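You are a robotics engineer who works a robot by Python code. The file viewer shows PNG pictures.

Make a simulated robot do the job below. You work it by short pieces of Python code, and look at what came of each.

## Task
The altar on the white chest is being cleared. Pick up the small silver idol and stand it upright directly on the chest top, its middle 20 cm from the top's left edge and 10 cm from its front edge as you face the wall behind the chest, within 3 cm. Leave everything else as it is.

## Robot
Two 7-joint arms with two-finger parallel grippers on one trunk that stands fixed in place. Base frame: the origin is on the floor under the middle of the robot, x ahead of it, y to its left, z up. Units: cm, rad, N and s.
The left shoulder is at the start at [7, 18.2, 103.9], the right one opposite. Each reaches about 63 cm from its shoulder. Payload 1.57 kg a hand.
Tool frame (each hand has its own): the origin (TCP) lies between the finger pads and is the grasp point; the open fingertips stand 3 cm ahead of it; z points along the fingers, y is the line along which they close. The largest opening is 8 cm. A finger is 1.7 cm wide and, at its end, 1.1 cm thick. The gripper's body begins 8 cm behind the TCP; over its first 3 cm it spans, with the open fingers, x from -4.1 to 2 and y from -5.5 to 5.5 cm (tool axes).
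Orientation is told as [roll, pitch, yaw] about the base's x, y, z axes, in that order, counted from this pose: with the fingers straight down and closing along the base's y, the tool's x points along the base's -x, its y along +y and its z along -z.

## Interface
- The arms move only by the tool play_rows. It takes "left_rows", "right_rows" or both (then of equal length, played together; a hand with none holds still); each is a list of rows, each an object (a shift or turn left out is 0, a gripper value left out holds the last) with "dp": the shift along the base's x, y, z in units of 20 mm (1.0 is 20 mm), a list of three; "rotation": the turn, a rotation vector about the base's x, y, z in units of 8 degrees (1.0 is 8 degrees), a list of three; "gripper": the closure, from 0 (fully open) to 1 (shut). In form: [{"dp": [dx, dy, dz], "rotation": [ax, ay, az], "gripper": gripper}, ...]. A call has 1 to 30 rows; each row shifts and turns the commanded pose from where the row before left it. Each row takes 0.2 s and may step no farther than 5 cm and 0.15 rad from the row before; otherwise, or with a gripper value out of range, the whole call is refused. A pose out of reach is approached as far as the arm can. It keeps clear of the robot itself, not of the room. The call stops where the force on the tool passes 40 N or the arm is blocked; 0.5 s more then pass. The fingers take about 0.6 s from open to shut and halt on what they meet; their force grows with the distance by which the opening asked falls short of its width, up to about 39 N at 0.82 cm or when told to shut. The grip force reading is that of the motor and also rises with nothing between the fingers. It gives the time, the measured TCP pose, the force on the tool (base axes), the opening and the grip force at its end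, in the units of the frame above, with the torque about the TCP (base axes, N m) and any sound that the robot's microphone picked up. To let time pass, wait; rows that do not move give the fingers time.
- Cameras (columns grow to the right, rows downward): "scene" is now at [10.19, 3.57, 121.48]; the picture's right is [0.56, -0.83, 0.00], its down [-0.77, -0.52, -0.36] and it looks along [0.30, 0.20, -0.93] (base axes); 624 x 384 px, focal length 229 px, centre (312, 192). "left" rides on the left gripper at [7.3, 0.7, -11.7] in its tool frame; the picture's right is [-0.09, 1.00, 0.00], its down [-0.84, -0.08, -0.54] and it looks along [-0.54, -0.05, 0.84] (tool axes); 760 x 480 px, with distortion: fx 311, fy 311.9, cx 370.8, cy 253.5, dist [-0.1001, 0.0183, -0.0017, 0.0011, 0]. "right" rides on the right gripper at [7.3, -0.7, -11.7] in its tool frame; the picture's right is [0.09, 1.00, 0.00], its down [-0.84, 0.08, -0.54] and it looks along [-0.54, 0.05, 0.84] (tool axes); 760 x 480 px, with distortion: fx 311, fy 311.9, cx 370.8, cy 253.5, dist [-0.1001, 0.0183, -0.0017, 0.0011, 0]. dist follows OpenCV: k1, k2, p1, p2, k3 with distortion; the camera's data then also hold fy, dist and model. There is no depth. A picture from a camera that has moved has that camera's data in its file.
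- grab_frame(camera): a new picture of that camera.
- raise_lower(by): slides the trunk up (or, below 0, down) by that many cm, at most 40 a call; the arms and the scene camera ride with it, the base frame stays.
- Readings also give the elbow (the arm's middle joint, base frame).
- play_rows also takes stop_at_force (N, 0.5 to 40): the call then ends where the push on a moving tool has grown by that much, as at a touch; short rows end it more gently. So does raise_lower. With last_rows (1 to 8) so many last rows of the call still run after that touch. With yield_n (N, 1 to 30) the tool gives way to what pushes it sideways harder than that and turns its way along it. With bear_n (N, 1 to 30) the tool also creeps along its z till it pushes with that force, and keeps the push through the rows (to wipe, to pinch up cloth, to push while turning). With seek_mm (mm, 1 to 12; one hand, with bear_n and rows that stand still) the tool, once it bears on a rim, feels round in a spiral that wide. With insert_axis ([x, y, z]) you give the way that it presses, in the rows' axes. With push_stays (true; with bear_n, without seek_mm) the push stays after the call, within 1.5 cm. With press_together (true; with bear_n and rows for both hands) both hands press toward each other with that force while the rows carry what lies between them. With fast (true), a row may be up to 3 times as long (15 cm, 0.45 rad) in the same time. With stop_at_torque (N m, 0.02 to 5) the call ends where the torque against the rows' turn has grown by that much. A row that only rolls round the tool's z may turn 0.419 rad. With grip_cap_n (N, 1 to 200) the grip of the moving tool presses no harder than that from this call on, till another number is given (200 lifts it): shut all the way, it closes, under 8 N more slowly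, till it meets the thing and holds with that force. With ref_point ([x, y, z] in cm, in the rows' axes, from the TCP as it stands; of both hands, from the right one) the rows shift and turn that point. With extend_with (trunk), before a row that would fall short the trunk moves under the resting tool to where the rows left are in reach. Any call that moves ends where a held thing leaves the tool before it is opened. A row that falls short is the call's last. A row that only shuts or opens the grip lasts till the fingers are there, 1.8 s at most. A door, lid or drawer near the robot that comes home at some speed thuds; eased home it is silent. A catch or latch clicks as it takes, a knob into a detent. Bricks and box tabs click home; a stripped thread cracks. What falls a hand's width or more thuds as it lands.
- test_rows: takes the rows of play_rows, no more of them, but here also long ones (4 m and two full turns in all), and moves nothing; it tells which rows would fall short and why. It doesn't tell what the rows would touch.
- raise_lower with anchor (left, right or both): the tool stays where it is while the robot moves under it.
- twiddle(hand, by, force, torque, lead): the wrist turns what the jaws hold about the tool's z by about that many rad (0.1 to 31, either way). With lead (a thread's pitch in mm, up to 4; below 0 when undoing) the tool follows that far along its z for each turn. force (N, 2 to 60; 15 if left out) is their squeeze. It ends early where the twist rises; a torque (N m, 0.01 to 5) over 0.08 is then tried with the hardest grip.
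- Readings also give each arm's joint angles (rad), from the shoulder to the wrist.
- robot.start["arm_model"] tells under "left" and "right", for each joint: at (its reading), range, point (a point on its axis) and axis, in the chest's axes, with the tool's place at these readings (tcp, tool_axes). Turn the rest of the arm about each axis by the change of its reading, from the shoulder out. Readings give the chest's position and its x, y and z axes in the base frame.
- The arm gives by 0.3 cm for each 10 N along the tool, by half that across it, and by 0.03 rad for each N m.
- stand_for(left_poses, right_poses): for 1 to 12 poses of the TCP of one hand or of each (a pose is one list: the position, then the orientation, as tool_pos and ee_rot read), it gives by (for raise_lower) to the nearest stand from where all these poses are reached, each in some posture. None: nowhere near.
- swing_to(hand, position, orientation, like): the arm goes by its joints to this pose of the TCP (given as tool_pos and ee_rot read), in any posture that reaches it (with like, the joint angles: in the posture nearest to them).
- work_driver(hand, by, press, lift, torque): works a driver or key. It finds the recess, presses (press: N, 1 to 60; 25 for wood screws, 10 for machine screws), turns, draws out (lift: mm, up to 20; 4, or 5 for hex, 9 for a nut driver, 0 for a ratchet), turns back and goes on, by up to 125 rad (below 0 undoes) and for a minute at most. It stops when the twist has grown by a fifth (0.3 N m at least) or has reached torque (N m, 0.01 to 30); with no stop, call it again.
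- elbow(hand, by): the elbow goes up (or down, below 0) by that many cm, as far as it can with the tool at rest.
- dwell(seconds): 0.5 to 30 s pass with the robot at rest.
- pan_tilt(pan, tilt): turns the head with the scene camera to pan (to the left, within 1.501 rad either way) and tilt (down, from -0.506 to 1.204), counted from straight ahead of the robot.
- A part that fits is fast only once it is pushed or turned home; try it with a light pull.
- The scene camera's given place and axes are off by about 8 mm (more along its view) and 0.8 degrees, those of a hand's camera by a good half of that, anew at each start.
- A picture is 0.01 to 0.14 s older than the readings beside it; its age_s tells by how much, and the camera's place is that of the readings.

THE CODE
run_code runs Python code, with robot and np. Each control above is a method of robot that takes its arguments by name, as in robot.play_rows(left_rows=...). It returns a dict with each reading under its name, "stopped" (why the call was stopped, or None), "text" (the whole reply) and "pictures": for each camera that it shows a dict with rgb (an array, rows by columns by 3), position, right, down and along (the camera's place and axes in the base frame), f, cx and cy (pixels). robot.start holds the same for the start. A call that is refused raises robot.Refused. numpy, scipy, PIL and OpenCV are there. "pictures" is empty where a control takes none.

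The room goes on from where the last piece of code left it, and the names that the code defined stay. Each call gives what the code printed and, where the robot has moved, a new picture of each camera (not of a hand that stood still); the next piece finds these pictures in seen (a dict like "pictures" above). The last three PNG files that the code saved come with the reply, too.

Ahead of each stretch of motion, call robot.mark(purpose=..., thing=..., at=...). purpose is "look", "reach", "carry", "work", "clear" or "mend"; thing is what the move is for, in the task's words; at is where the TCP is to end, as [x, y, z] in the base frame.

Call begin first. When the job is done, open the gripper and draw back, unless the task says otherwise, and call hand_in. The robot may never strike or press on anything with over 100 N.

Request:
begin()

```text
The code runs in /workdir/runs/start0.
t: 0.0
left_tool_pos: [29.08, 36.59, 76.04]
left_ee_rot: [-0.002, 0.001, 0.001]
left_ft_force: [-0.6, 0.0, -0.3]
left_moment: [0.03, 0.01, 0.02]
left_grip_width: 8.01
left_grip_force: 0.0
left_joint angles: [0.042, 0.888, 0.251, 1.819, 0.929, -1.96, 0.042]
left_elbow: [9.69, 35.66, 90.64]
right_tool_pos: [27.79, 1.53, 83.19]
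right_ee_rot: [-0.001, 0.001, 0.0]
right_ft_force: [0.4, 0.2, 0.1]
right_moment: [0.01, -0.01, -0.03]
right_grip_width: 8.01
right_grip_force: 0.0
right_joint angles: [1.299, 0.094, -1.302, 1.88, -1.768, 1.876, -1.424]
right_elbow: [27.98, -18.56, 98.64]
trunk travel left (down, up): [-67.7, 26.3]
chest position: [0.15, 0.23, 104.05]
chest axes: [[1.0, -0.0002, -0.002], [0.0002, 1.0, -0.0018], [0.002, 0.0018, 1.0]]
head pan, tilt: [0.595, 1.201]
at 0 s; pictures: scene, right, left
```

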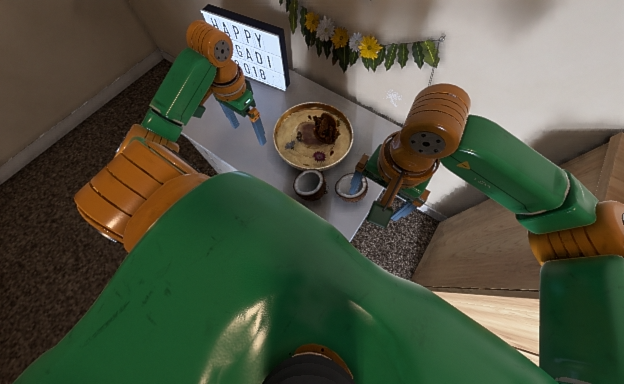

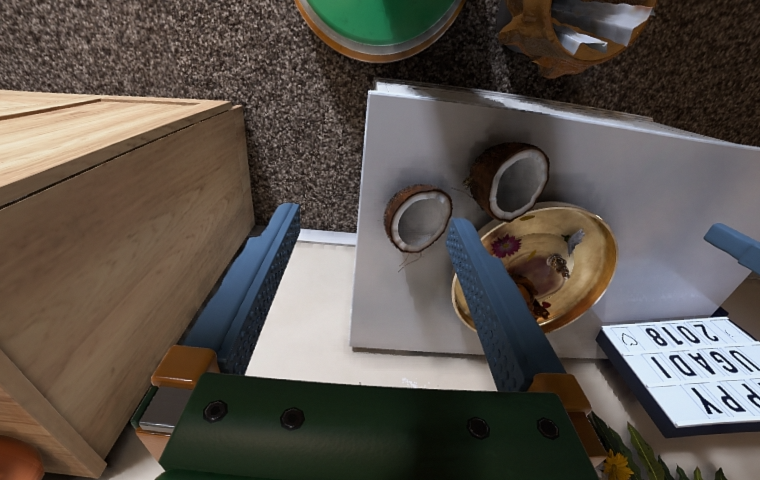

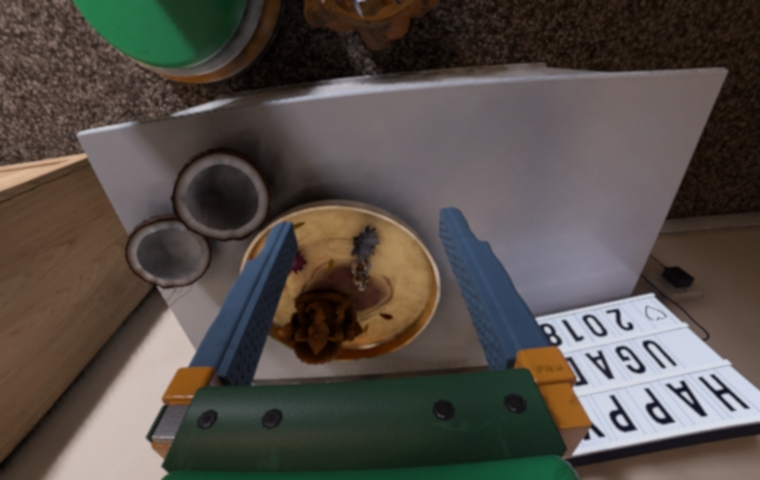

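```python
from PIL import Image
import cv2
S=robot.start
print(S.keys())
for k,p in S['pictures'].items():
    print(k,{a:b for a,b in p.items() if a!='rgb'})
    Image.fromarray(p['rgb']).save(f's_{k}.png')
def crop(p,box,sc,name):
    im=Image.fromarray(p['rgb']).crop(box); im=im.resize((im.width*sc,im.height*sc),Image.BICUBIC); im.save(name)
P=S['pictures']
crop(P['scene'],(255,85,385,215),7,'c1.png')
crop(P['right'],(440,180,640,350),5,'c2.png')
crop(P['left'],(230,180,450,370),5,'c3.png')
print(S['arm_model'])
```

```text
dict_keys(['stopped', 'text', 't', 'left_tool_pos', 'left_ee_rot', 'left_ft_force', 'left_moment', 'left_grip_width', 'left_grip_force', 'left_joint angles', 'left_elbow', 'right_tool_pos', 'right_ee_rot', 'right_ft_force', 'right_moment', 'right_grip_width', 'right_grip_force', 'right_joint angles', 'right_elbow', 'trunk travel left (down, up)', 'chest position', 'chest axes', 'head pan, tilt', 'pictures', 'arm_model'])
scene {'position': array([ 10.19,   3.57, 121.48]), 'right': array([ 5.609e-01, -8.279e-01,  4.000e-04]), 'down': array([-0.7724, -0.5234, -0.3598]), 'along': array([ 0.2981,  0.2016, -0.933 ]), 'f': 229.2, 'cx': 312.0, 'cy': 192.0, 'age_s': 0.032}
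right {'position': array([20.47,  0.81, 94.85]), 'right': array([-0.0911,  0.9959, -0.0012]), 'down': array([0.8372, 0.0771, 0.5414]), 'along': array([ 0.5393,  0.0483, -0.8407]), 'f': 311.0, 'cx': 370.8, 'cy': 253.5, 'fy': 311.9, 'dist': array([-0.1001,  0.0183, -0.0017,  0.0011,  0.    ]), 'model': 'radial', 'age_s': 0.03}
left {'position': array([21.79, 37.1 , 87.89]), 'right': array([ 0.0911,  0.9958, -0.0019]), 'down': array([ 0.8374, -0.0756,  0.5413]), 'along': array([ 0.5389, -0.0509, -0.8409]), 'f': 311.0, 'cx': 370.8, 'cy': 253.5, 'fy': 311.9, 'dist': array([-0.1001,  0.0183, -0.0017,  0.0011,  0.    ]), 'model': 'radial', 'age_s': 0.035}
{'left': {'at': [0.04206, 0.88872, 0.25115, 1.81916, 0.92852, -1.9607, 0.04171], 'range': [[-1.15192, 2.96706], [-0.40143, 2.56563], [-2.56563, 2.56563], [0.03491, 2.51327], [-2.86234, 2.86234], [-2.00713, 2.00713], [-3.00197, 3.00197]], 'point': [[6.79, 12.79, 0.02], [6.79, 18.01, 0.03], [6.97, 23.11, -4.09], [9.54, 35.34, -13.17], [16.08, 36.86, -11.93], [28.74, 36.32, -6.69], [28.75, 36.33, -12.19]], 'axis': [[0.0, -1.0, -0.0018], [0.999, -0.0001, 0.044], [-0.0277, -0.7774, 0.6284], [0.2813, -0.6093, -0.7413], [-0.923, 0.0397, -0.3829], [-0.0419, -0.9991, -0.0027], [-0.0031, -0.0025, 1.0]], 'slides': [False, False, False, False, False, False, False], 'tcp': [28.8, 36.37, -27.69], 'tool_axes': [[-1.0, 0.0001, -0.0031], [0.0001, 1.0, 0.0025], [0.0031, 0.0025, -1.0]]}, 'right': {'at': [1.29818, 0.09495, -1.30202, 1.87989, -1.76732, 1.87658, -1.42384], 'range': [[-1.15192, 2.96706], [-0.40143, 2.56563], [-2.56563, 2.56563], [0.03491, 2.51327], [-2.86234, 2.86234], [-2.00713, 2.00713], [-3.00197, 3.00197]], 'point': [[6.79, -13.17, -0.03], [6.79, -18.39, -0.04], [13.07, -19.01, -1.78], [28.09, -18.3, -5.33], [29.34, -11.77, -3.79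], [27.42, 1.15, 0.37], [27.44, 1.17, -5.13]], 'axis': [[0.0, -1.0, -0.0018], [-0.2673, 0.0017, -0.9636], [0.9593, -0.0942, -0.2663], [0.2335, -0.2661, 0.9353], [-0.1404, 0.9425, 0.3032], [-0.9892, -0.1462, -0.0035], [0.0031, 0.0027, -1.0]], 'slides': [False, False, False, False, False, False, False], 'tcp': [27.48, 1.21, -20.63], 'tool_axes': [[-1.0, 0.0001, -0.0031], [0.0001, 1.0, 0.0027], [0.0031, 0.0027, -1.0]]}}
at 0 s; pictures: c1.png, c2.png, c3.png
```

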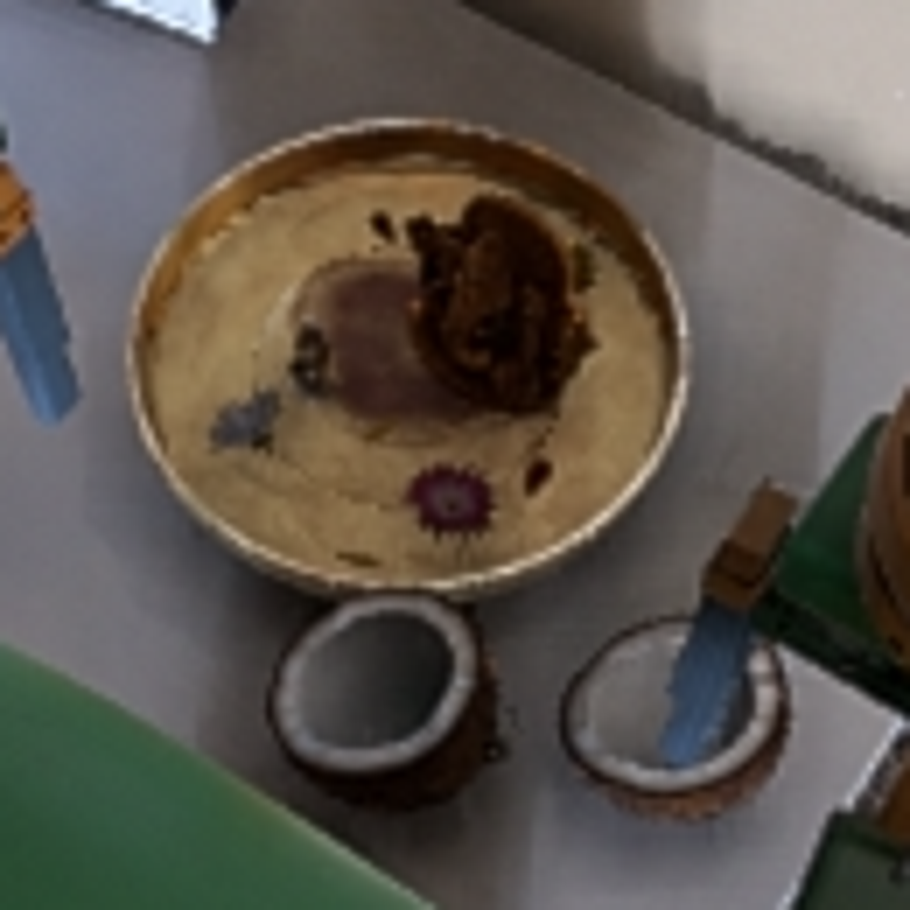

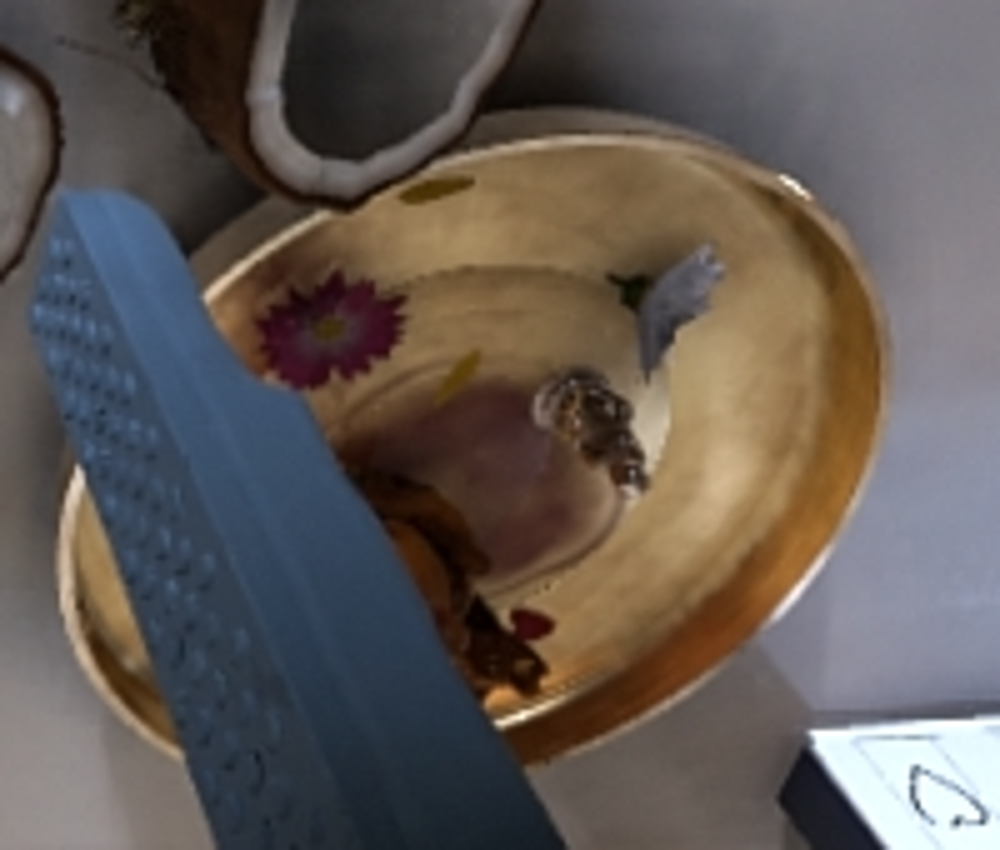

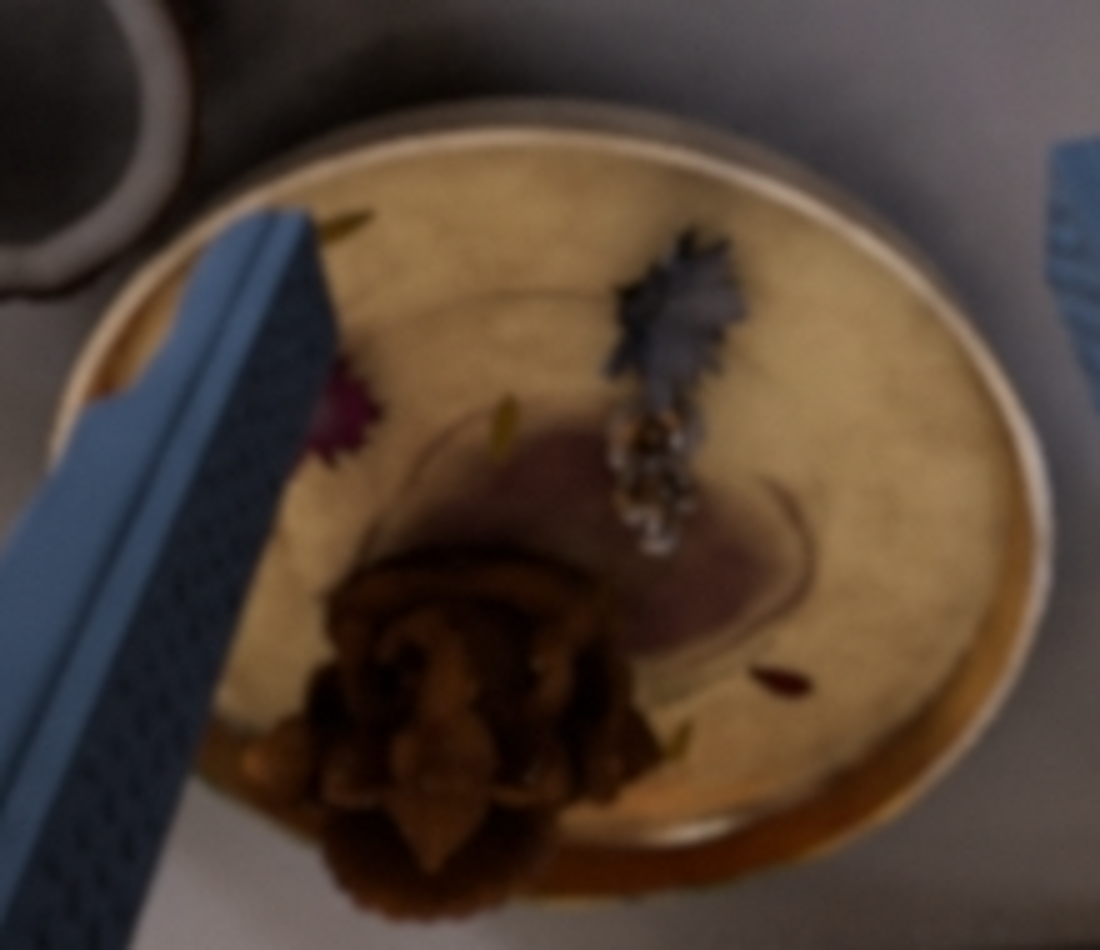

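```python
def ray(p,u,v):
    if 'dist' in p:
        K=np.array([[p['f'],0,p['cx']],[0,p['fy'],p['cy']],[0,0,1.]])
        xy=cv2.undistortPointsIter(np.array([[[u,v]]],float),K,np.array(p['dist']),None,None,(cv2.TERM_CRITERIA_COUNT|cv2.TERM_CRITERIA_EPS,100,1e-9))[0,0]
    else:
        xy=np.array([(u-p['cx'])/p['f'],(v-p['cy'])/p['f']])
    d=xy[0]*np.array(p['right'])+xy[1]*np.array(p['down'])+np.array(p['along'])
    return np.array(p['position'],float),d/np.linalg.norm(d)
def proj(p,X):
    X=np.atleast_2d(X)-np.array(p['position'])
    x=X@p['right']/(X@p['along']); y=X@p['down']/(X@p['along'])
    if 'dist' in p:
        k1,k2,p1,p2,k3=p['dist']; r2=x*x+y*y; s=1+k1*r2+k2*r2**2+k3*r2**3
        x,y=x*s+2*p1*x*y+p2*(r2+2*x*x), y*s+p1*(r2+2*y*y)+2*p2*x*y
    return np.stack([x*p['f']+p['cx'],y*p.get('fy',p['f'])+p['cy']],1)
def tri(obs):
    A=np.zeros((3,3));b=np.zeros(3);R=[ray(*o) for o in obs]
    for o,d in R:
        M=np.eye(3)-np.outer(d,d);A+=M;b+=M@o
    X=np.linalg.solve(A,b)
    return X.round(2),[round(float(np.linalg.norm(np.cross(X-o,d))),2) for o,d in R]
def onz(p,u,v,z):
    o,d=ray(p,u,v); return o+d*(z-o[2])/d[2]
sc,L,R=P['scene'],P['left'],P['right']
print('idol top',tri([(R,440+632/5,180+488/5),(L,230+655/5,180+545/5),(sc,255+305/7,85+335/7)]))
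print('idol base',tri([(R,440+575/5,180+405/5),(L,230+652/5,180+440/5),(sc,255+315/7,85+380/7)]))
print('pink',tri([(R,440+328/5,180+328/5),(sc,255+452/7,85+500/7)]))
print('red petal',tri([(R,440+532/5,180+625/5),(L,230+782/5,180+682/5),(sc,255+383/7,85+226/7)]))
print('yellow petal',tri([(R,440+460/5,180+375/5),(L,230+503/5,180+425/5)]))
print('front right corner',tri([(R,368,91),(L,77,133)]))
crop(R,(330,60,430,140),8,'c1.png')
crop(L,(50,100,150,180),8,'c2.png')
crop(L,(600,40,760,320),4,'c3.png')
```

```text
idol top (array([45.87, 33.36, 57.72]), [0.23, 0.38, 0.58])
idol base (array([45.71, 33.23, 53.75]), [0.38, 0.23, 0.53])
pink (array([42.07, 22.44, 56.77]), [0.29, 0.29])
red petal (array([55.63, 36.11, 53.19]), [0.47, 0.23, 0.67])
yellow petal (array([45.08, 29.43, 53.43]), [0.12, 0.12])
front right corner (array([24.4 ,  0.72, 51.3 ]), [0.34, 0.34])
at 0 s; pictures: c1.png, c2.png, c3.png
```

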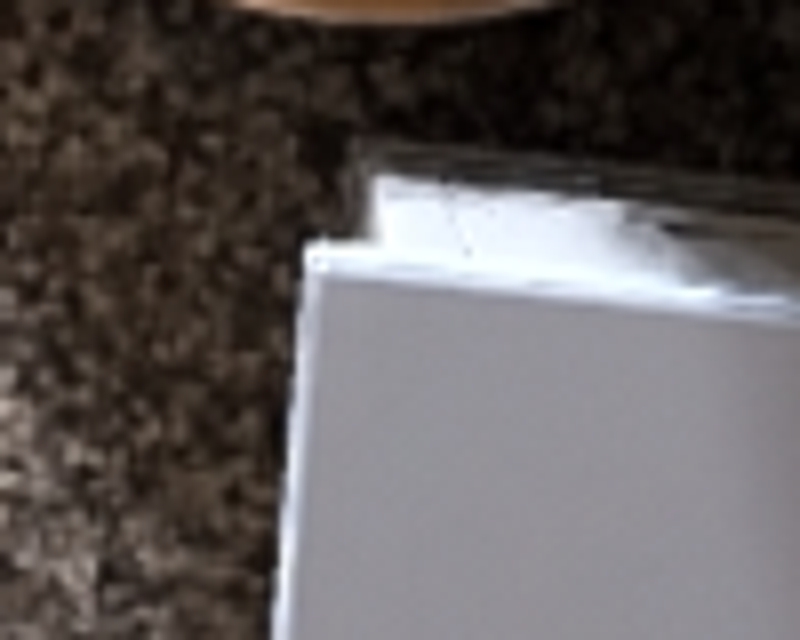

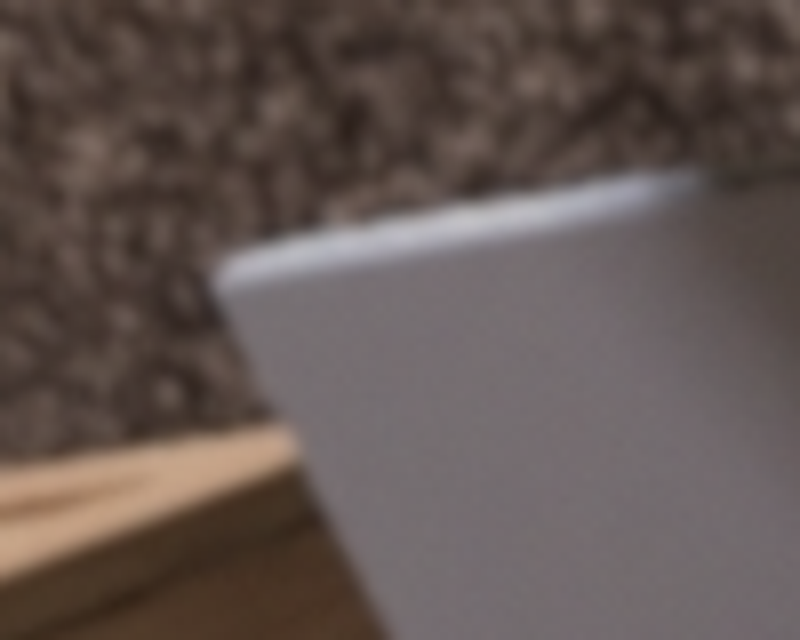

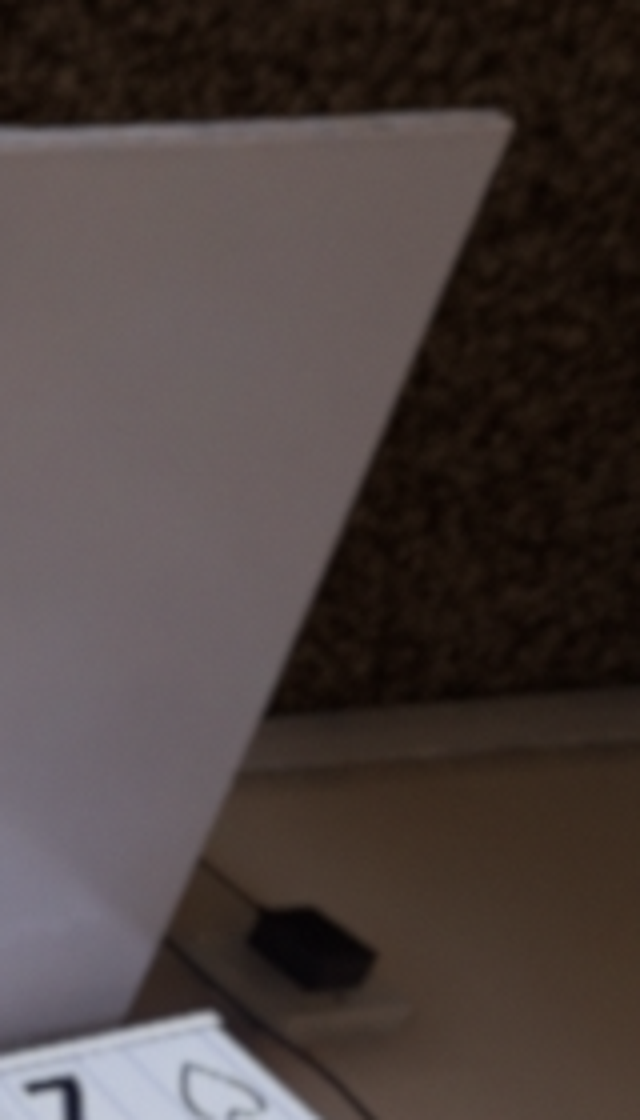

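```python
print('FR corner top',tri([(R,330+315/8,60+272/8),(L,50+222/8,100+290/8)]))
def ortho(p,z,x0,x1,y0,y1,s):
    xs=np.arange(x1,x0,-1/s); ys=np.arange(y1,y0,-1/s)
    XX,YY=np.meshgrid(xs,ys,indexing='ij')
    X=np.stack([XX.ravel(),YY.ravel(),np.full(XX.size,z)],1)
    uv=proj(p,X).astype(np.float32)
    bad=((X-p['position'])@p['along'])/np.linalg.norm(X-p['position'],axis=1)<0.45
    uv[bad]=-10
    im=cv2.remap(p['rgb'],uv[:,0].reshape(XX.shape),uv[:,1].reshape(XX.shape),cv2.INTER_CUBIC)
    return im
def grid(im,x0,x1,y0,y1,s,st=10):
    im=im.copy()
    for x in np.arange(np.ceil(x0/st)*st,x1,st):
        r=int((x1-x)*s); cv2.line(im,(0,r),(im.shape[1],r),(0,255,255),1); cv2.putText(im,f'{x:g}',(2,r-2),0,0.45,(255,255,0),1)
    for y in np.arange(np.ceil(y0/st)*st,y1,st):
        c=int((y1-y)*s); cv2.line(im,(c,0),(c,im.shape[0]),(0,255,255),1); cv2.putText(im,f'{y:g}',(c+2,12),0,0.45,(255,255,0),1)
    return im
B=(10,80,-10,95,10)
for k,n in zip((sc,R,L),('c1','c2','c3')):
    Image.fromarray(grid(ortho(k,52,*B),*B)).save(n+'.png')
for z in (51,52,53):
    print(z,'FL',onz(L,600+514/4,40+128/4,z),'L edge',onz(L,600+130/4,40+1015/4,z),'FR',onz(L,50+222/8,100+290/8,z),onz(R,330+315/8,60+272/8,z),'BR',onz(R,351,347,z))
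```

```text
FR corner top (array([24.72,  0.92, 51.63]), [0.35, 0.35])
51 FL [25.00329433 77.21447383 51.        ] L edge [57.32527104 77.41401151 51.        ] FR [25.13507307  0.2626706  51.        ] [24.42371461  0.92476989 51.        ] BR [72.25930827  1.29498249 51.        ]
52 FL [24.91618957 76.12706602 52.        ] L edge [56.36199452 76.32119472 52.        ] FR [25.04439611  1.26124283 52.        ] [24.33355008  0.92215256 52.        ] BR [71.07825221  1.28392246 52.        ]
53 FL [24.82908482 75.03965822 53.        ] L edge [55.39871799 75.22837793 53.        ] FR [24.95371915  2.25981505 53.        ] [24.24338555  0.91953523 53.        ] BR [69.89719615  1.27286243 53.        ]
at 0 s; pictures: c1.png, c2.png, c3.png
```

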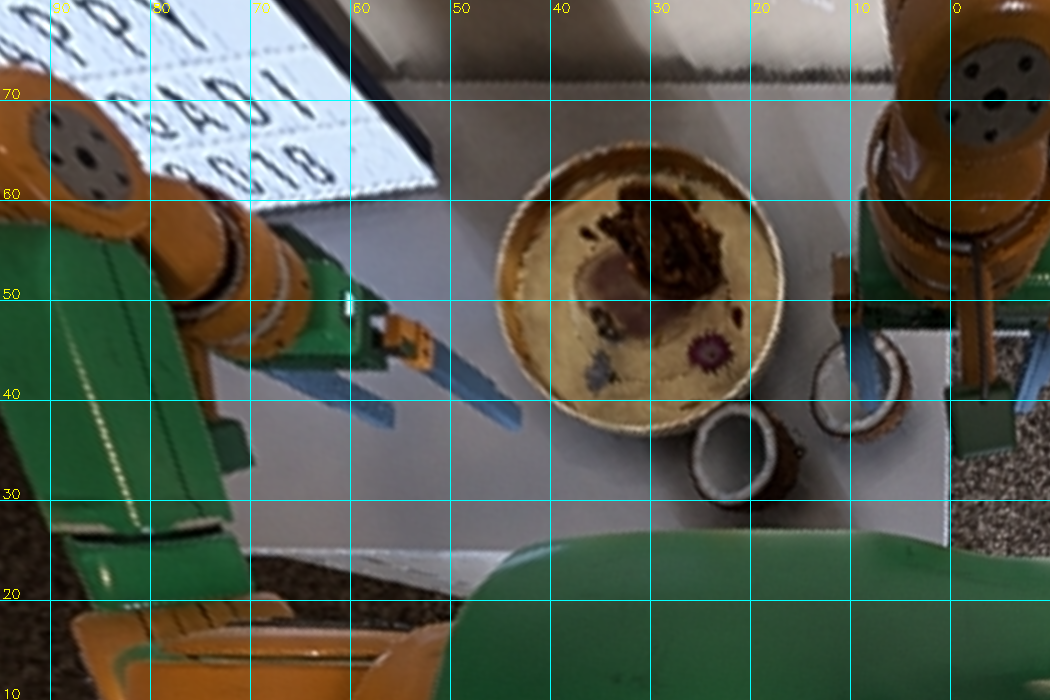

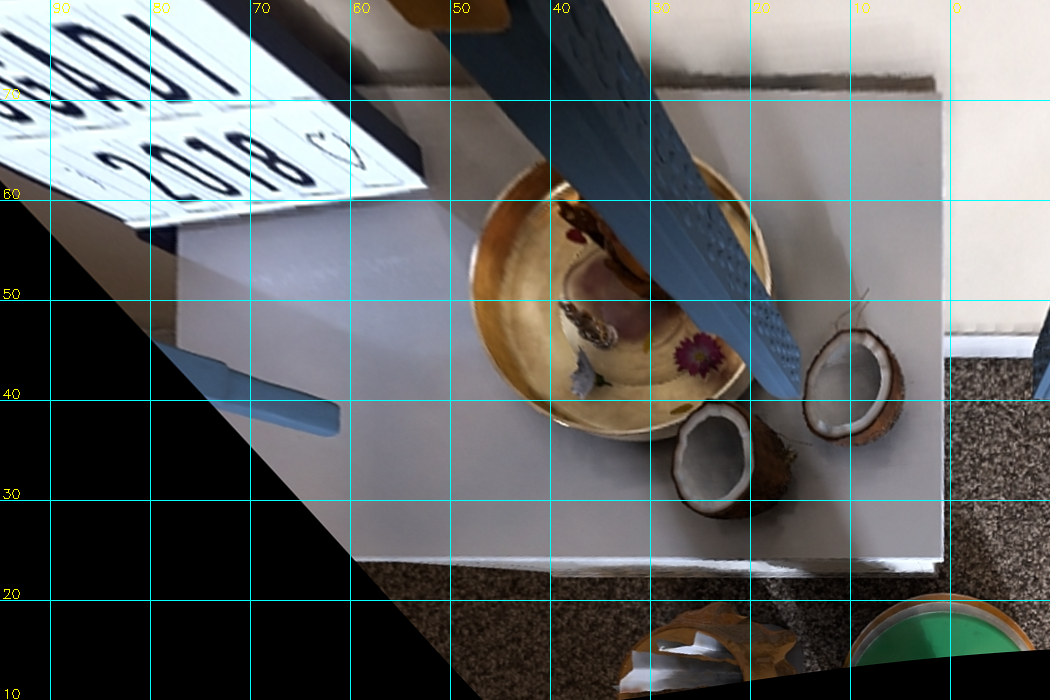

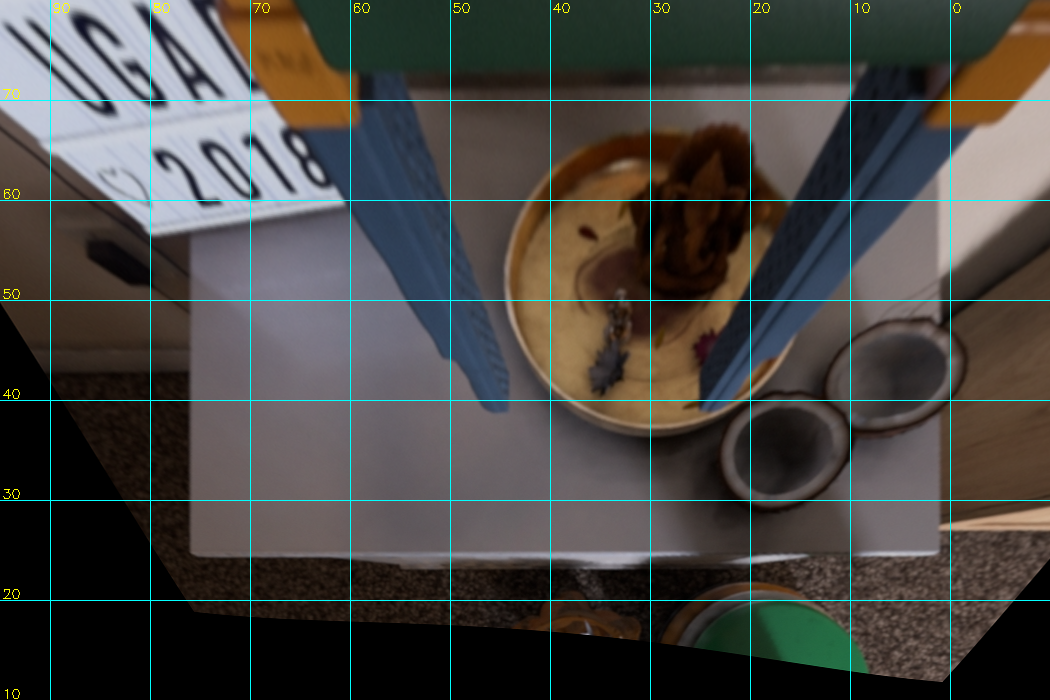

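```python
def avg(cam,n=6):
    fr=[robot.grab_frame(camera=cam)['pictures'][cam] for _ in range(n)]
    p=dict(fr[-1]); p['rgb']=np.mean([f['rgb'].astype(float) for f in fr],0).round().astype(np.uint8); return p
def cropg(p,box,sc_,name,g=0.65):
    im=Image.fromarray((255*(p['rgb']/255.)**g).astype(np.uint8)).crop(box); im=im.resize((im.width*sc_,im.height*sc_),Image.LANCZOS); im.save(name)
cropg(R,(530,220,600,290),14,'c1.png')
cropg(L,(330,220,400,300),12,'c2.png')
cropg(sc,(280,105,345,165),14,'c3.png')
print('brown top',tri([(L,230+430/5,180+868/5),(sc,255+492/7,85+262/7)]))
print('white flower',tri([(L,230+680/5,180+310/5),(R,440+680/5,180+305/5),(sc,255+247/7,85+423/7)]))
for yaw in (0,0.3,-0.3):
    r=robot.stand_for(left_poses=[[45.7,33.3,56.5,0,0,yaw],[45.7,33.3,68,0,0,yaw],[34.7,56.5,56,0,0,yaw],[34.7,56.5,68,0,0,yaw]])
    print(yaw,r['text'])
```

```text
brown top (array([52.19, 26.86, 61.55]), [0.83, 0.83])
white flower (array([41.32, 34.37, 54.56]), [0.28, 0.51, 0.71])
0 by: None
0.3 by: None
-0.3 by: None
at 0 s; pictures: scene, c1.png, c2.png, c3.png
```

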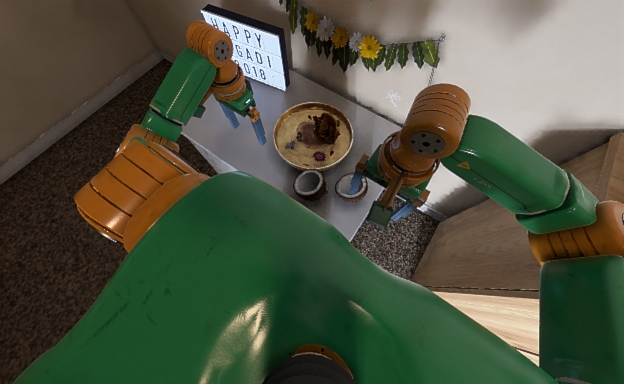

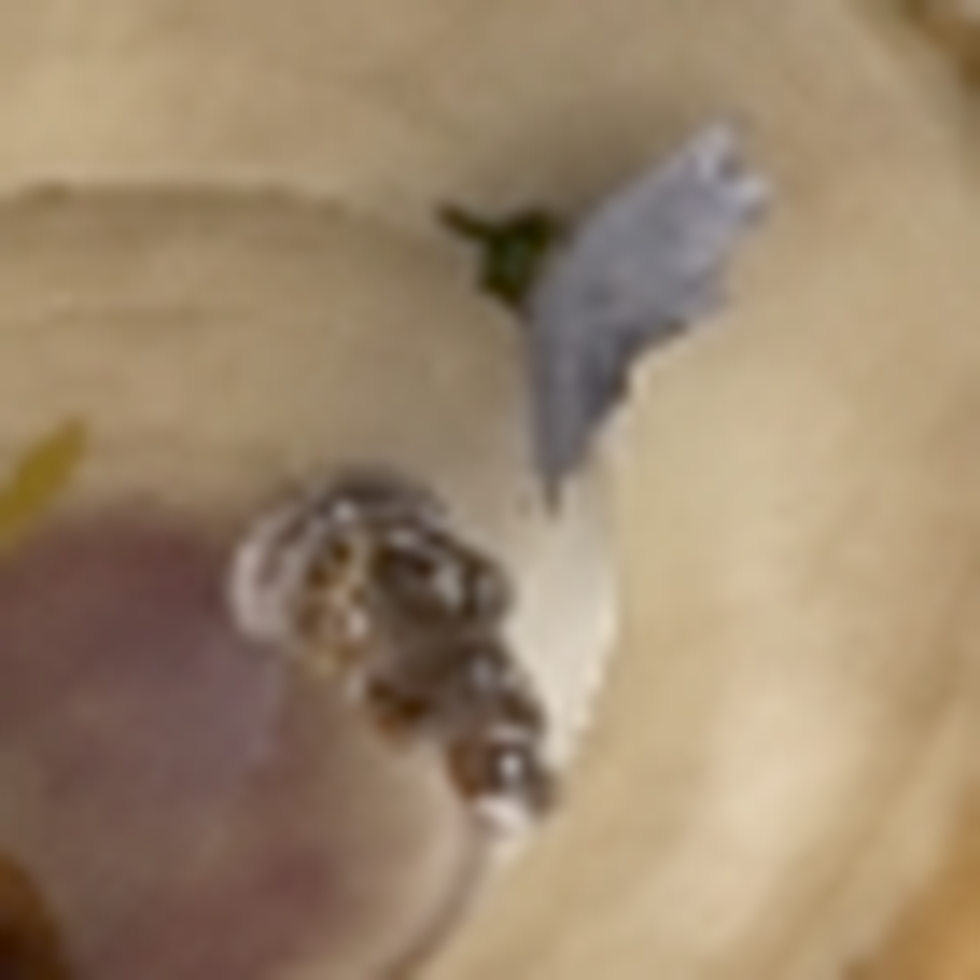

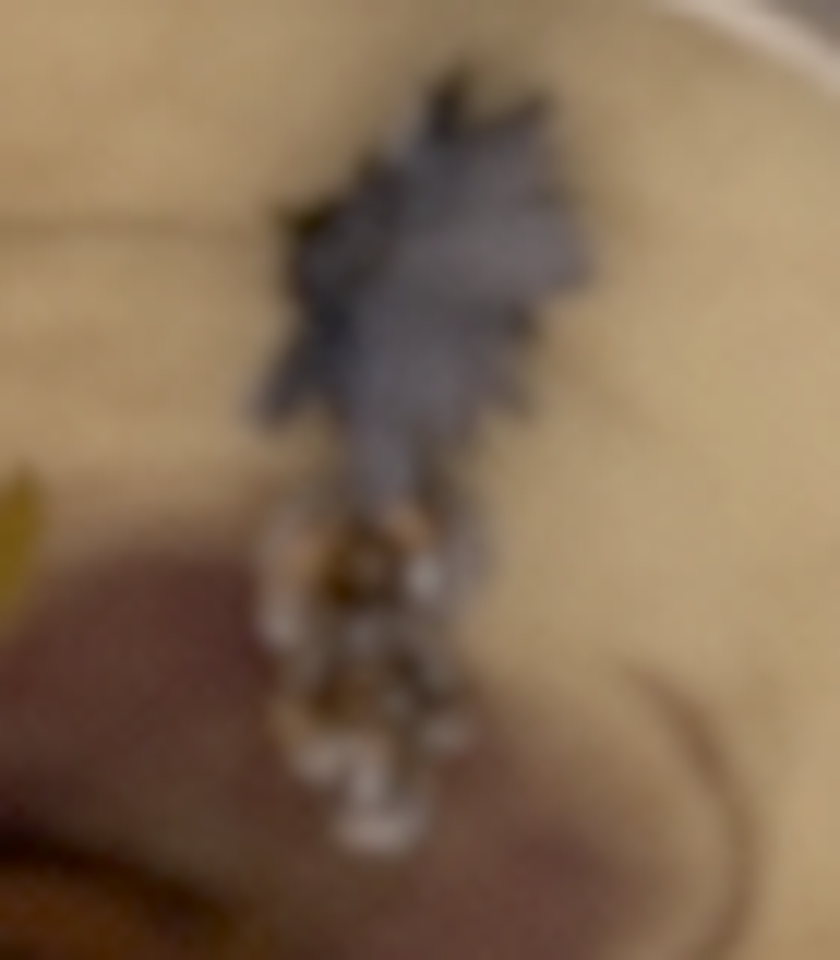

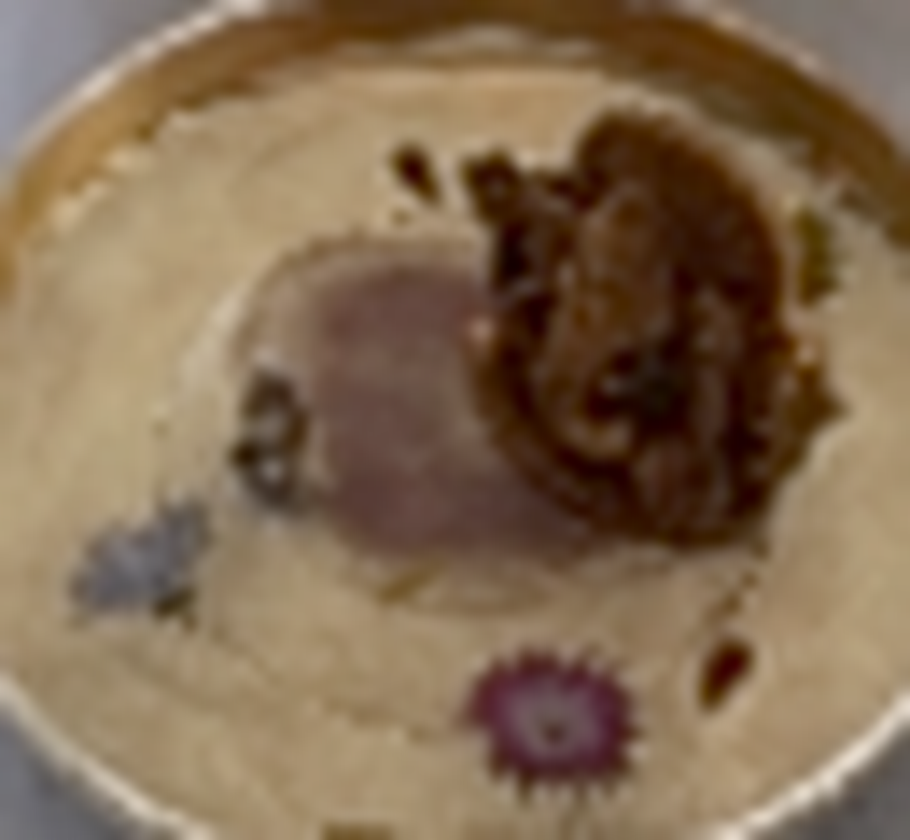

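```python
from scipy.spatial.transform import Rotation as Ro
R0=np.diag([-1.,1,-1])
def Rt(rpy): return Ro.from_euler('xyz',rpy).as_matrix()@R0
print(Rt([0,-0.5,0]).round(2))
for t in (20,25,30,35,40):
  for y0,y1 in ((0,0.5),(0.0,0.9),(0.2,0.7)):
    p=-np.radians(t)
    r=robot.stand_for(left_poses=[[44.7,33.3,57,0,p,y0],[43,33.3,67,0,p,y0],[34.1,55.8,56,0,p,y1],[34.1,55.8,64,0,p,y1]])
    print(t,y0,y1,r['text'])
print('wood',onz(R,240,105,0),onz(R,255,225,0))
print('coconut1 rim centre',tri([(R,519,183),(L,220,195),(sc,255+375/7,85+680/7)]))
print('coconut2 rim centre',tri([(R,421,220),(L,168,254),(sc,255+675/7,85+705/7)]))
```

```text
[[-0.88  0.    0.48]
 [ 0.    1.    0.  ]
 [-0.48  0.   -0.88]]
20 0 0.5 by: None
20 0.0 0.9 by: -20.0
20 0.2 0.7 by: None
25 0 0.5 by: -20.0
25 0.0 0.9 by: -20.0
25 0.2 0.7 by: -20.0
30 0 0.5 by: -20.0
30 0.0 0.9 by: -20.0
30 0.2 0.7 by: -20.0
35 0 0.5 by: -30.0
35 0.0 0.9 by: -30.0
35 0.2 0.7 by: -30.0
40 0 0.5 by: -30.0
40 0.0 0.9 by: -30.0
40 0.2 0.7 by: -30.0
wood [ 34.58204551 -35.69234606   0.        ] [ 7.33413499e+01 -3.49397107e+01 -1.42108547e-14]
coconut1 rim centre (array([32.21, 20.2 , 58.17]), [0.39, 0.11, 0.41])
coconut2 rim centre (array([39.69,  9.21, 55.89]), [0.5, 0.34, 0.42])
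at 0 s; pictures: scene
```

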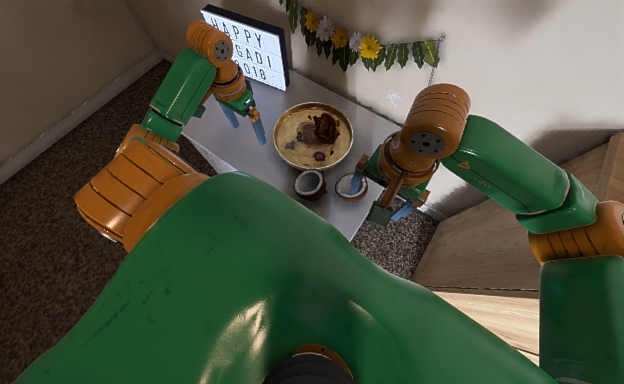

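```python
from scipy.optimize import least_squares
M=S['arm_model']['left']
def fk(q):
    Rm=np.eye(3);t=np.zeros(3);pts=[]
    for i in range(7):
        a=np.array(M['axis'][i]);a=a/np.linalg.norm(a);p=np.array(M['point'][i])
        pts.append(Rm@p+t)
        Ri=Ro.from_rotvec(a*(q[i]-M['at'][i])).as_matrix()
        t=Rm@(p-Ri@p)+t;Rm=Rm@Ri
    return Rm@np.array(M['tcp'])+t,Rm@np.array(M['tool_axes']).T,np.array(pts)
rg=np.array(M['range'])
def ik(pos,rpy,cz,q0):
    tp=np.array(pos)-[0.15,0.23,cz];Rg=Rt(rpy)
    def f(q):
        p,Rm,_=fk(q);return np.r_[p-tp,20*Ro.from_matrix(Rm@Rg.T).as_rotvec(),0.05*(q-q0)]
    s=least_squares(f,np.clip(q0,rg[:,0]+1e-3,rg[:,1]-1e-3),bounds=(rg[:,0],rg[:,1]))
    return s.x,np.linalg.norm(s.fun[:6]),fk(s.x)[2][3]+[0.15,0.23,cz]
for t,drop in ((25,18),(30,14),(30,16),(30,18)):
    p=-np.radians(t);q=np.array(M['at']);print(t,drop)
    for pos,y,d in (([40,33.3,65.5],0,0),([40,33.3,65.5],0,drop),([44.7,33.3,57],0,drop),([44.7,33.3,64],0,drop),([34.1,55.8,62],0.7,drop),([34.1,55.8,55.5],0.7,drop)):
        q,e,el=ik(pos,[0,p,y],104.05-d,q);print('  ',pos,q.round(2),round(e,2),el.round(0))
def mkrows(p0,r0,p1,r1,n,g=None,g0=None,ease=True):
    rv=Ro.from_matrix(Rt(r1)@Rt(r0).T).as_rotvec();d=np.array(p1,float)-p0
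    s=np.linspace(0,1,n+1)
    if ease: s=s*s*(3-2*s)
    rows=[]
    for i in range(n):
        ds=s[i+1]-s[i];row={'dp':(d*ds/2).tolist(),'rotation':(rv*ds/np.radians(8)).tolist()}
        if g is not None: row['gripper']=float(g if g0 is None else g0+(g-g0)*s[i+1])
        rows.append(row)
    return rows
rows=mkrows(S['left_tool_pos'],S['left_ee_rot'],[40,33.3,65.5],[0,-np.radians(30),0],12,g=0.4,g0=0)
print(robot.test_rows(left_rows=rows)['text'])
```

```text
25 18
   [40, 33.3, 65.5] [ 0.11  0.56  0.04  1.44  0.6  -1.16 -0.12] 0.0 [11. 30. 86.]
   [40, 33.3, 65.5] [ 0.37  0.81  0.14  1.87  0.84 -1.81  0.13] 0.0 [14. 34. 73.]
   [44.7, 33.3, 57] [ 0.43  0.66 -0.05  1.48  0.66 -1.46 -0.02] 0.0 [16. 32. 71.]
   [44.7, 33.3, 64] [ 0.58  0.72 -0.04  1.58  0.72 -1.7   0.04] 0.0 [18. 33. 74.]
   [34.1, 55.8, 62] [ 0.33  0.99  0.42  1.1   0.65 -1.46  0.05] 0.0 [13. 37. 76.]
   [34.1, 55.8, 55.5] [ 0.31  0.89  0.39  0.93  0.62 -1.23 -0.02] 0.0 [13. 36. 74.]
30 14
   [40, 33.3, 65.5] [ 0.02  0.54  0.1   1.49  0.61 -1.06 -0.14] 0.0 [10. 30. 86.]
   [40, 33.3, 65.5] [ 0.14  0.75  0.21  1.92  0.77 -1.58  0.08] 0.0 [11. 33. 75.]
   [44.7, 33.3, 57] [ 0.28  0.59  0.01  1.44  0.61 -1.24 -0.09] 0.0 [14. 30. 73.]
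   [44.7, 33.3, 64] [ 0.37  0.67  0.05  1.63  0.67 -1.49  0.  ] 0.0 [15. 32. 75.]
   [34.1, 55.8, 62] [ 0.16  0.88  0.51  1.16  0.62 -1.27  0.05] 0.0 [11. 36. 78.]
   [34.1, 55.8, 55.5] [ 0.22  0.79  0.44  0.9   0.59 -1.01 -0.05] 0.0 [12. 35. 76.]
30 16
   [40, 33.3, 65.5] [ 0.02  0.54  0.1   1.49  0.61 -1.06 -0.14] 0.0 [10. 30. 86.]
   [40, 33.3, 65.5] [ 0.19  0.78  0.22  1.94  0.81 -1.65  0.11] 0.0 [12. 34. 74.]
   [44.7, 33.3, 57] [ 0.3   0.62  0.01  1.51  0.64 -1.3  -0.05] 0.0 [14. 31. 72.]
   [44.7, 33.3, 64] [ 0.42  0.7   0.04  1.66  0.7  -1.56  0.03] 0.0 [16. 32. 74.]
   [34.1, 55.8, 62] [ 0.17  0.9   0.53  1.21  0.62 -1.34  0.06] 0.0 [11. 36. 76.]
   [34.1, 55.8, 55.5] [ 0.19  0.81  0.48  1.    0.59 -1.1  -0.02] 0.0 [12. 35. 74.]
30 18
   [40, 33.3, 65.5] [ 0.02  0.54  0.1   1.49  0.61 -1.06 -0.14] 0.0 [10. 30. 86.]
   [40, 33.3, 65.5] [ 0.25  0.82  0.21  1.96  0.85 -1.71  0.14] 0.0 [13. 34. 72.]
   [44.7, 33.3, 57] [ 0.32  0.66  0.01  1.56  0.66 -1.37 -0.01] 0.0 [15. 32. 70.]
   [44.7, 33.3, 64] [ 0.47  0.73  0.02  1.68  0.74 -1.62  0.06] 0.0 [16. 33. 73.]
   [34.1, 55.8, 62] [ 0.19  0.93  0.55  1.25  0.63 -1.42  0.07] 0.0 [11. 36. 75.]
   [34.1, 55.8, 55.5] [ 0.18  0.83  0.51  1.08  0.59 -1.19  0.01] 0.0 [11. 35. 73.]
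every row is in reach
at 0 s; pictures: scene
```

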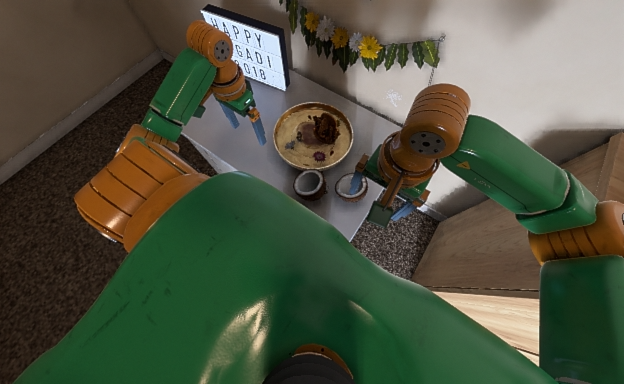

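```python
TILT=-np.radians(30)
robot.mark(purpose='reach',thing='small silver idol',at=[40.5,33.3,64.5])
rows=mkrows(S['left_tool_pos'],S['left_ee_rot'],[40.5,33.3,79.5],[0,TILT,0],9,g=0.4,g0=0)
r=robot.play_rows(left_rows=rows);print(r['text'])
L1=robot.grab_frame(camera='left')['pictures']['left']
if r['stopped'] is None:
    r=robot.raise_lower(by=-15);print(r['text'])
Image.fromarray(L1['rgb']).save('c1.png')
```

```text
t: 2.8
left_tool_pos: [40.51, 33.44, 79.55]
left_ee_rot: [0.002, -0.52, 0.002]
left_ft_force: [-0.3, 0.8, 0.0]
left_moment: [0.02, -0.01, 0.02]
left_grip_width: 4.94
left_grip_force: 0.1
left_joint angles: [0.122, 0.892, 0.113, 1.913, 0.859, -1.477, 0.197]
left_elbow: [11.17, 35.21, 90.93]
right_tool_pos: [27.81, 1.57, 83.18]
right_ee_rot: [-0.001, 0.001, 0.0]
right_ft_force: [-0.2, 0.5, 0.4]
right_moment: [0.02, -0.02, 0.01]
right_grip_width: 8.01
right_grip_force: 0.1
right_joint angles: [1.297, 0.093, -1.304, 1.876, -1.77, 1.874, -1.424]
right_elbow: [27.98, -18.56, 98.64]
left joints allow a turn about the tool's z of: [3.491, -5.236]
trunk travel left (down, up): [-67.7, 26.3]
chest position: [0.28, 0.29, 104.16]
chest axes: [[1.0, 0.0, -0.0022], [0.0, 1.0, -0.0017], [0.0022, 0.0017, 1.0]]
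head pan, tilt: [0.595, 1.201]
t: 5.2
left_tool_pos: [40.34, 33.3, 64.73]
left_ee_rot: [0.002, -0.52, 0.002]
left_ft_force: [0.0, 0.2, -0.1]
left_moment: [0.03, 0.02, -0.01]
left_grip_width: 4.94
left_grip_force: 0.0
left_joint angles: [0.126, 0.894, 0.113, 1.916, 0.86, -1.482, 0.201]
left_elbow: [10.72, 35.48, 75.61]
right_tool_pos: [27.81, 1.4, 68.44]
right_ee_rot: [0.0, 0.001, 0.0]
right_ft_force: [1.1, 0.2, 1.1]
right_moment: [-0.02, 0.01, 0.0]
right_grip_width: 8.01
right_grip_force: 0.1
right_joint angles: [1.304, 0.093, -1.3, 1.878, -1.761, 1.878, -1.421]
right_elbow: [28.32, -17.98, 83.45]
trunk travel left (down, up): [-52.7, 41.3]
chest position: [0.18, 0.05, 88.93]
chest axes: [[1.0, 0.0, -0.002], [0.0, 1.0, -0.0016], [0.002, 0.0016, 1.0]]
head pan, tilt: [0.595, 1.201]
at 5 s; pictures: scene, right, left, c1.png
```

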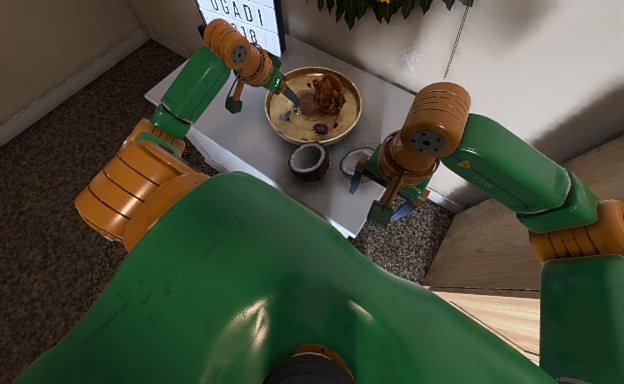

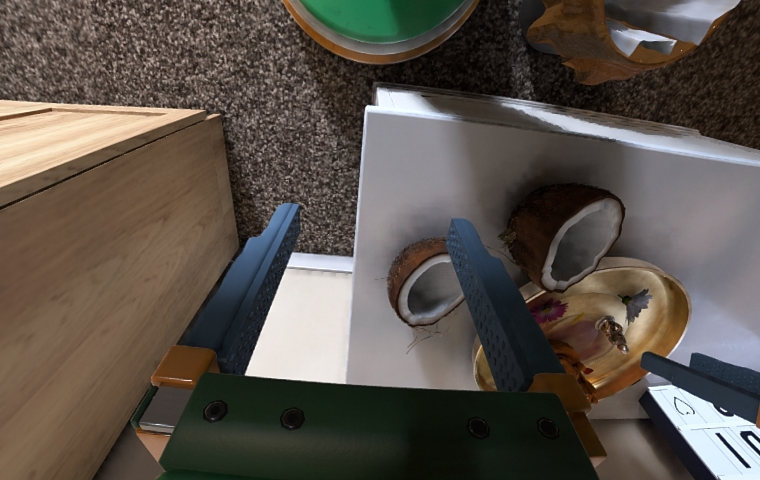

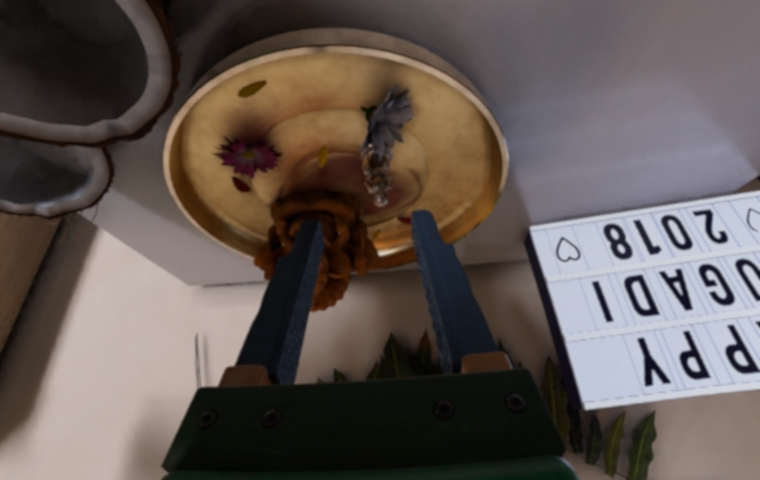

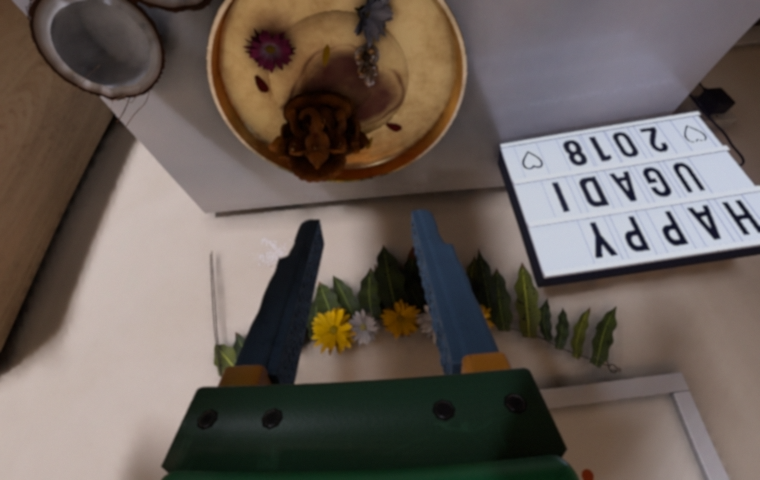

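```python
L2=avg('left',4);R2=avg('right',4);S2=avg('scene',4)
cropg(L2,(310,75,440,235),7,'c1.png')
cropg(R2,(570,275,690,385),9,'c2.png')
cropg(L1,(310,0,420,140),7,'c3.png')
for p in (L1,L2,R2,S2): print(p['position'])
```

```text
[28.16 33.87 86.16]
[28.23 33.63 71.12]
[20.4   0.79 79.95]
[ 10.16   3.53 106.42]
at 5 s; pictures: c1.png, c2.png, c3.png
```

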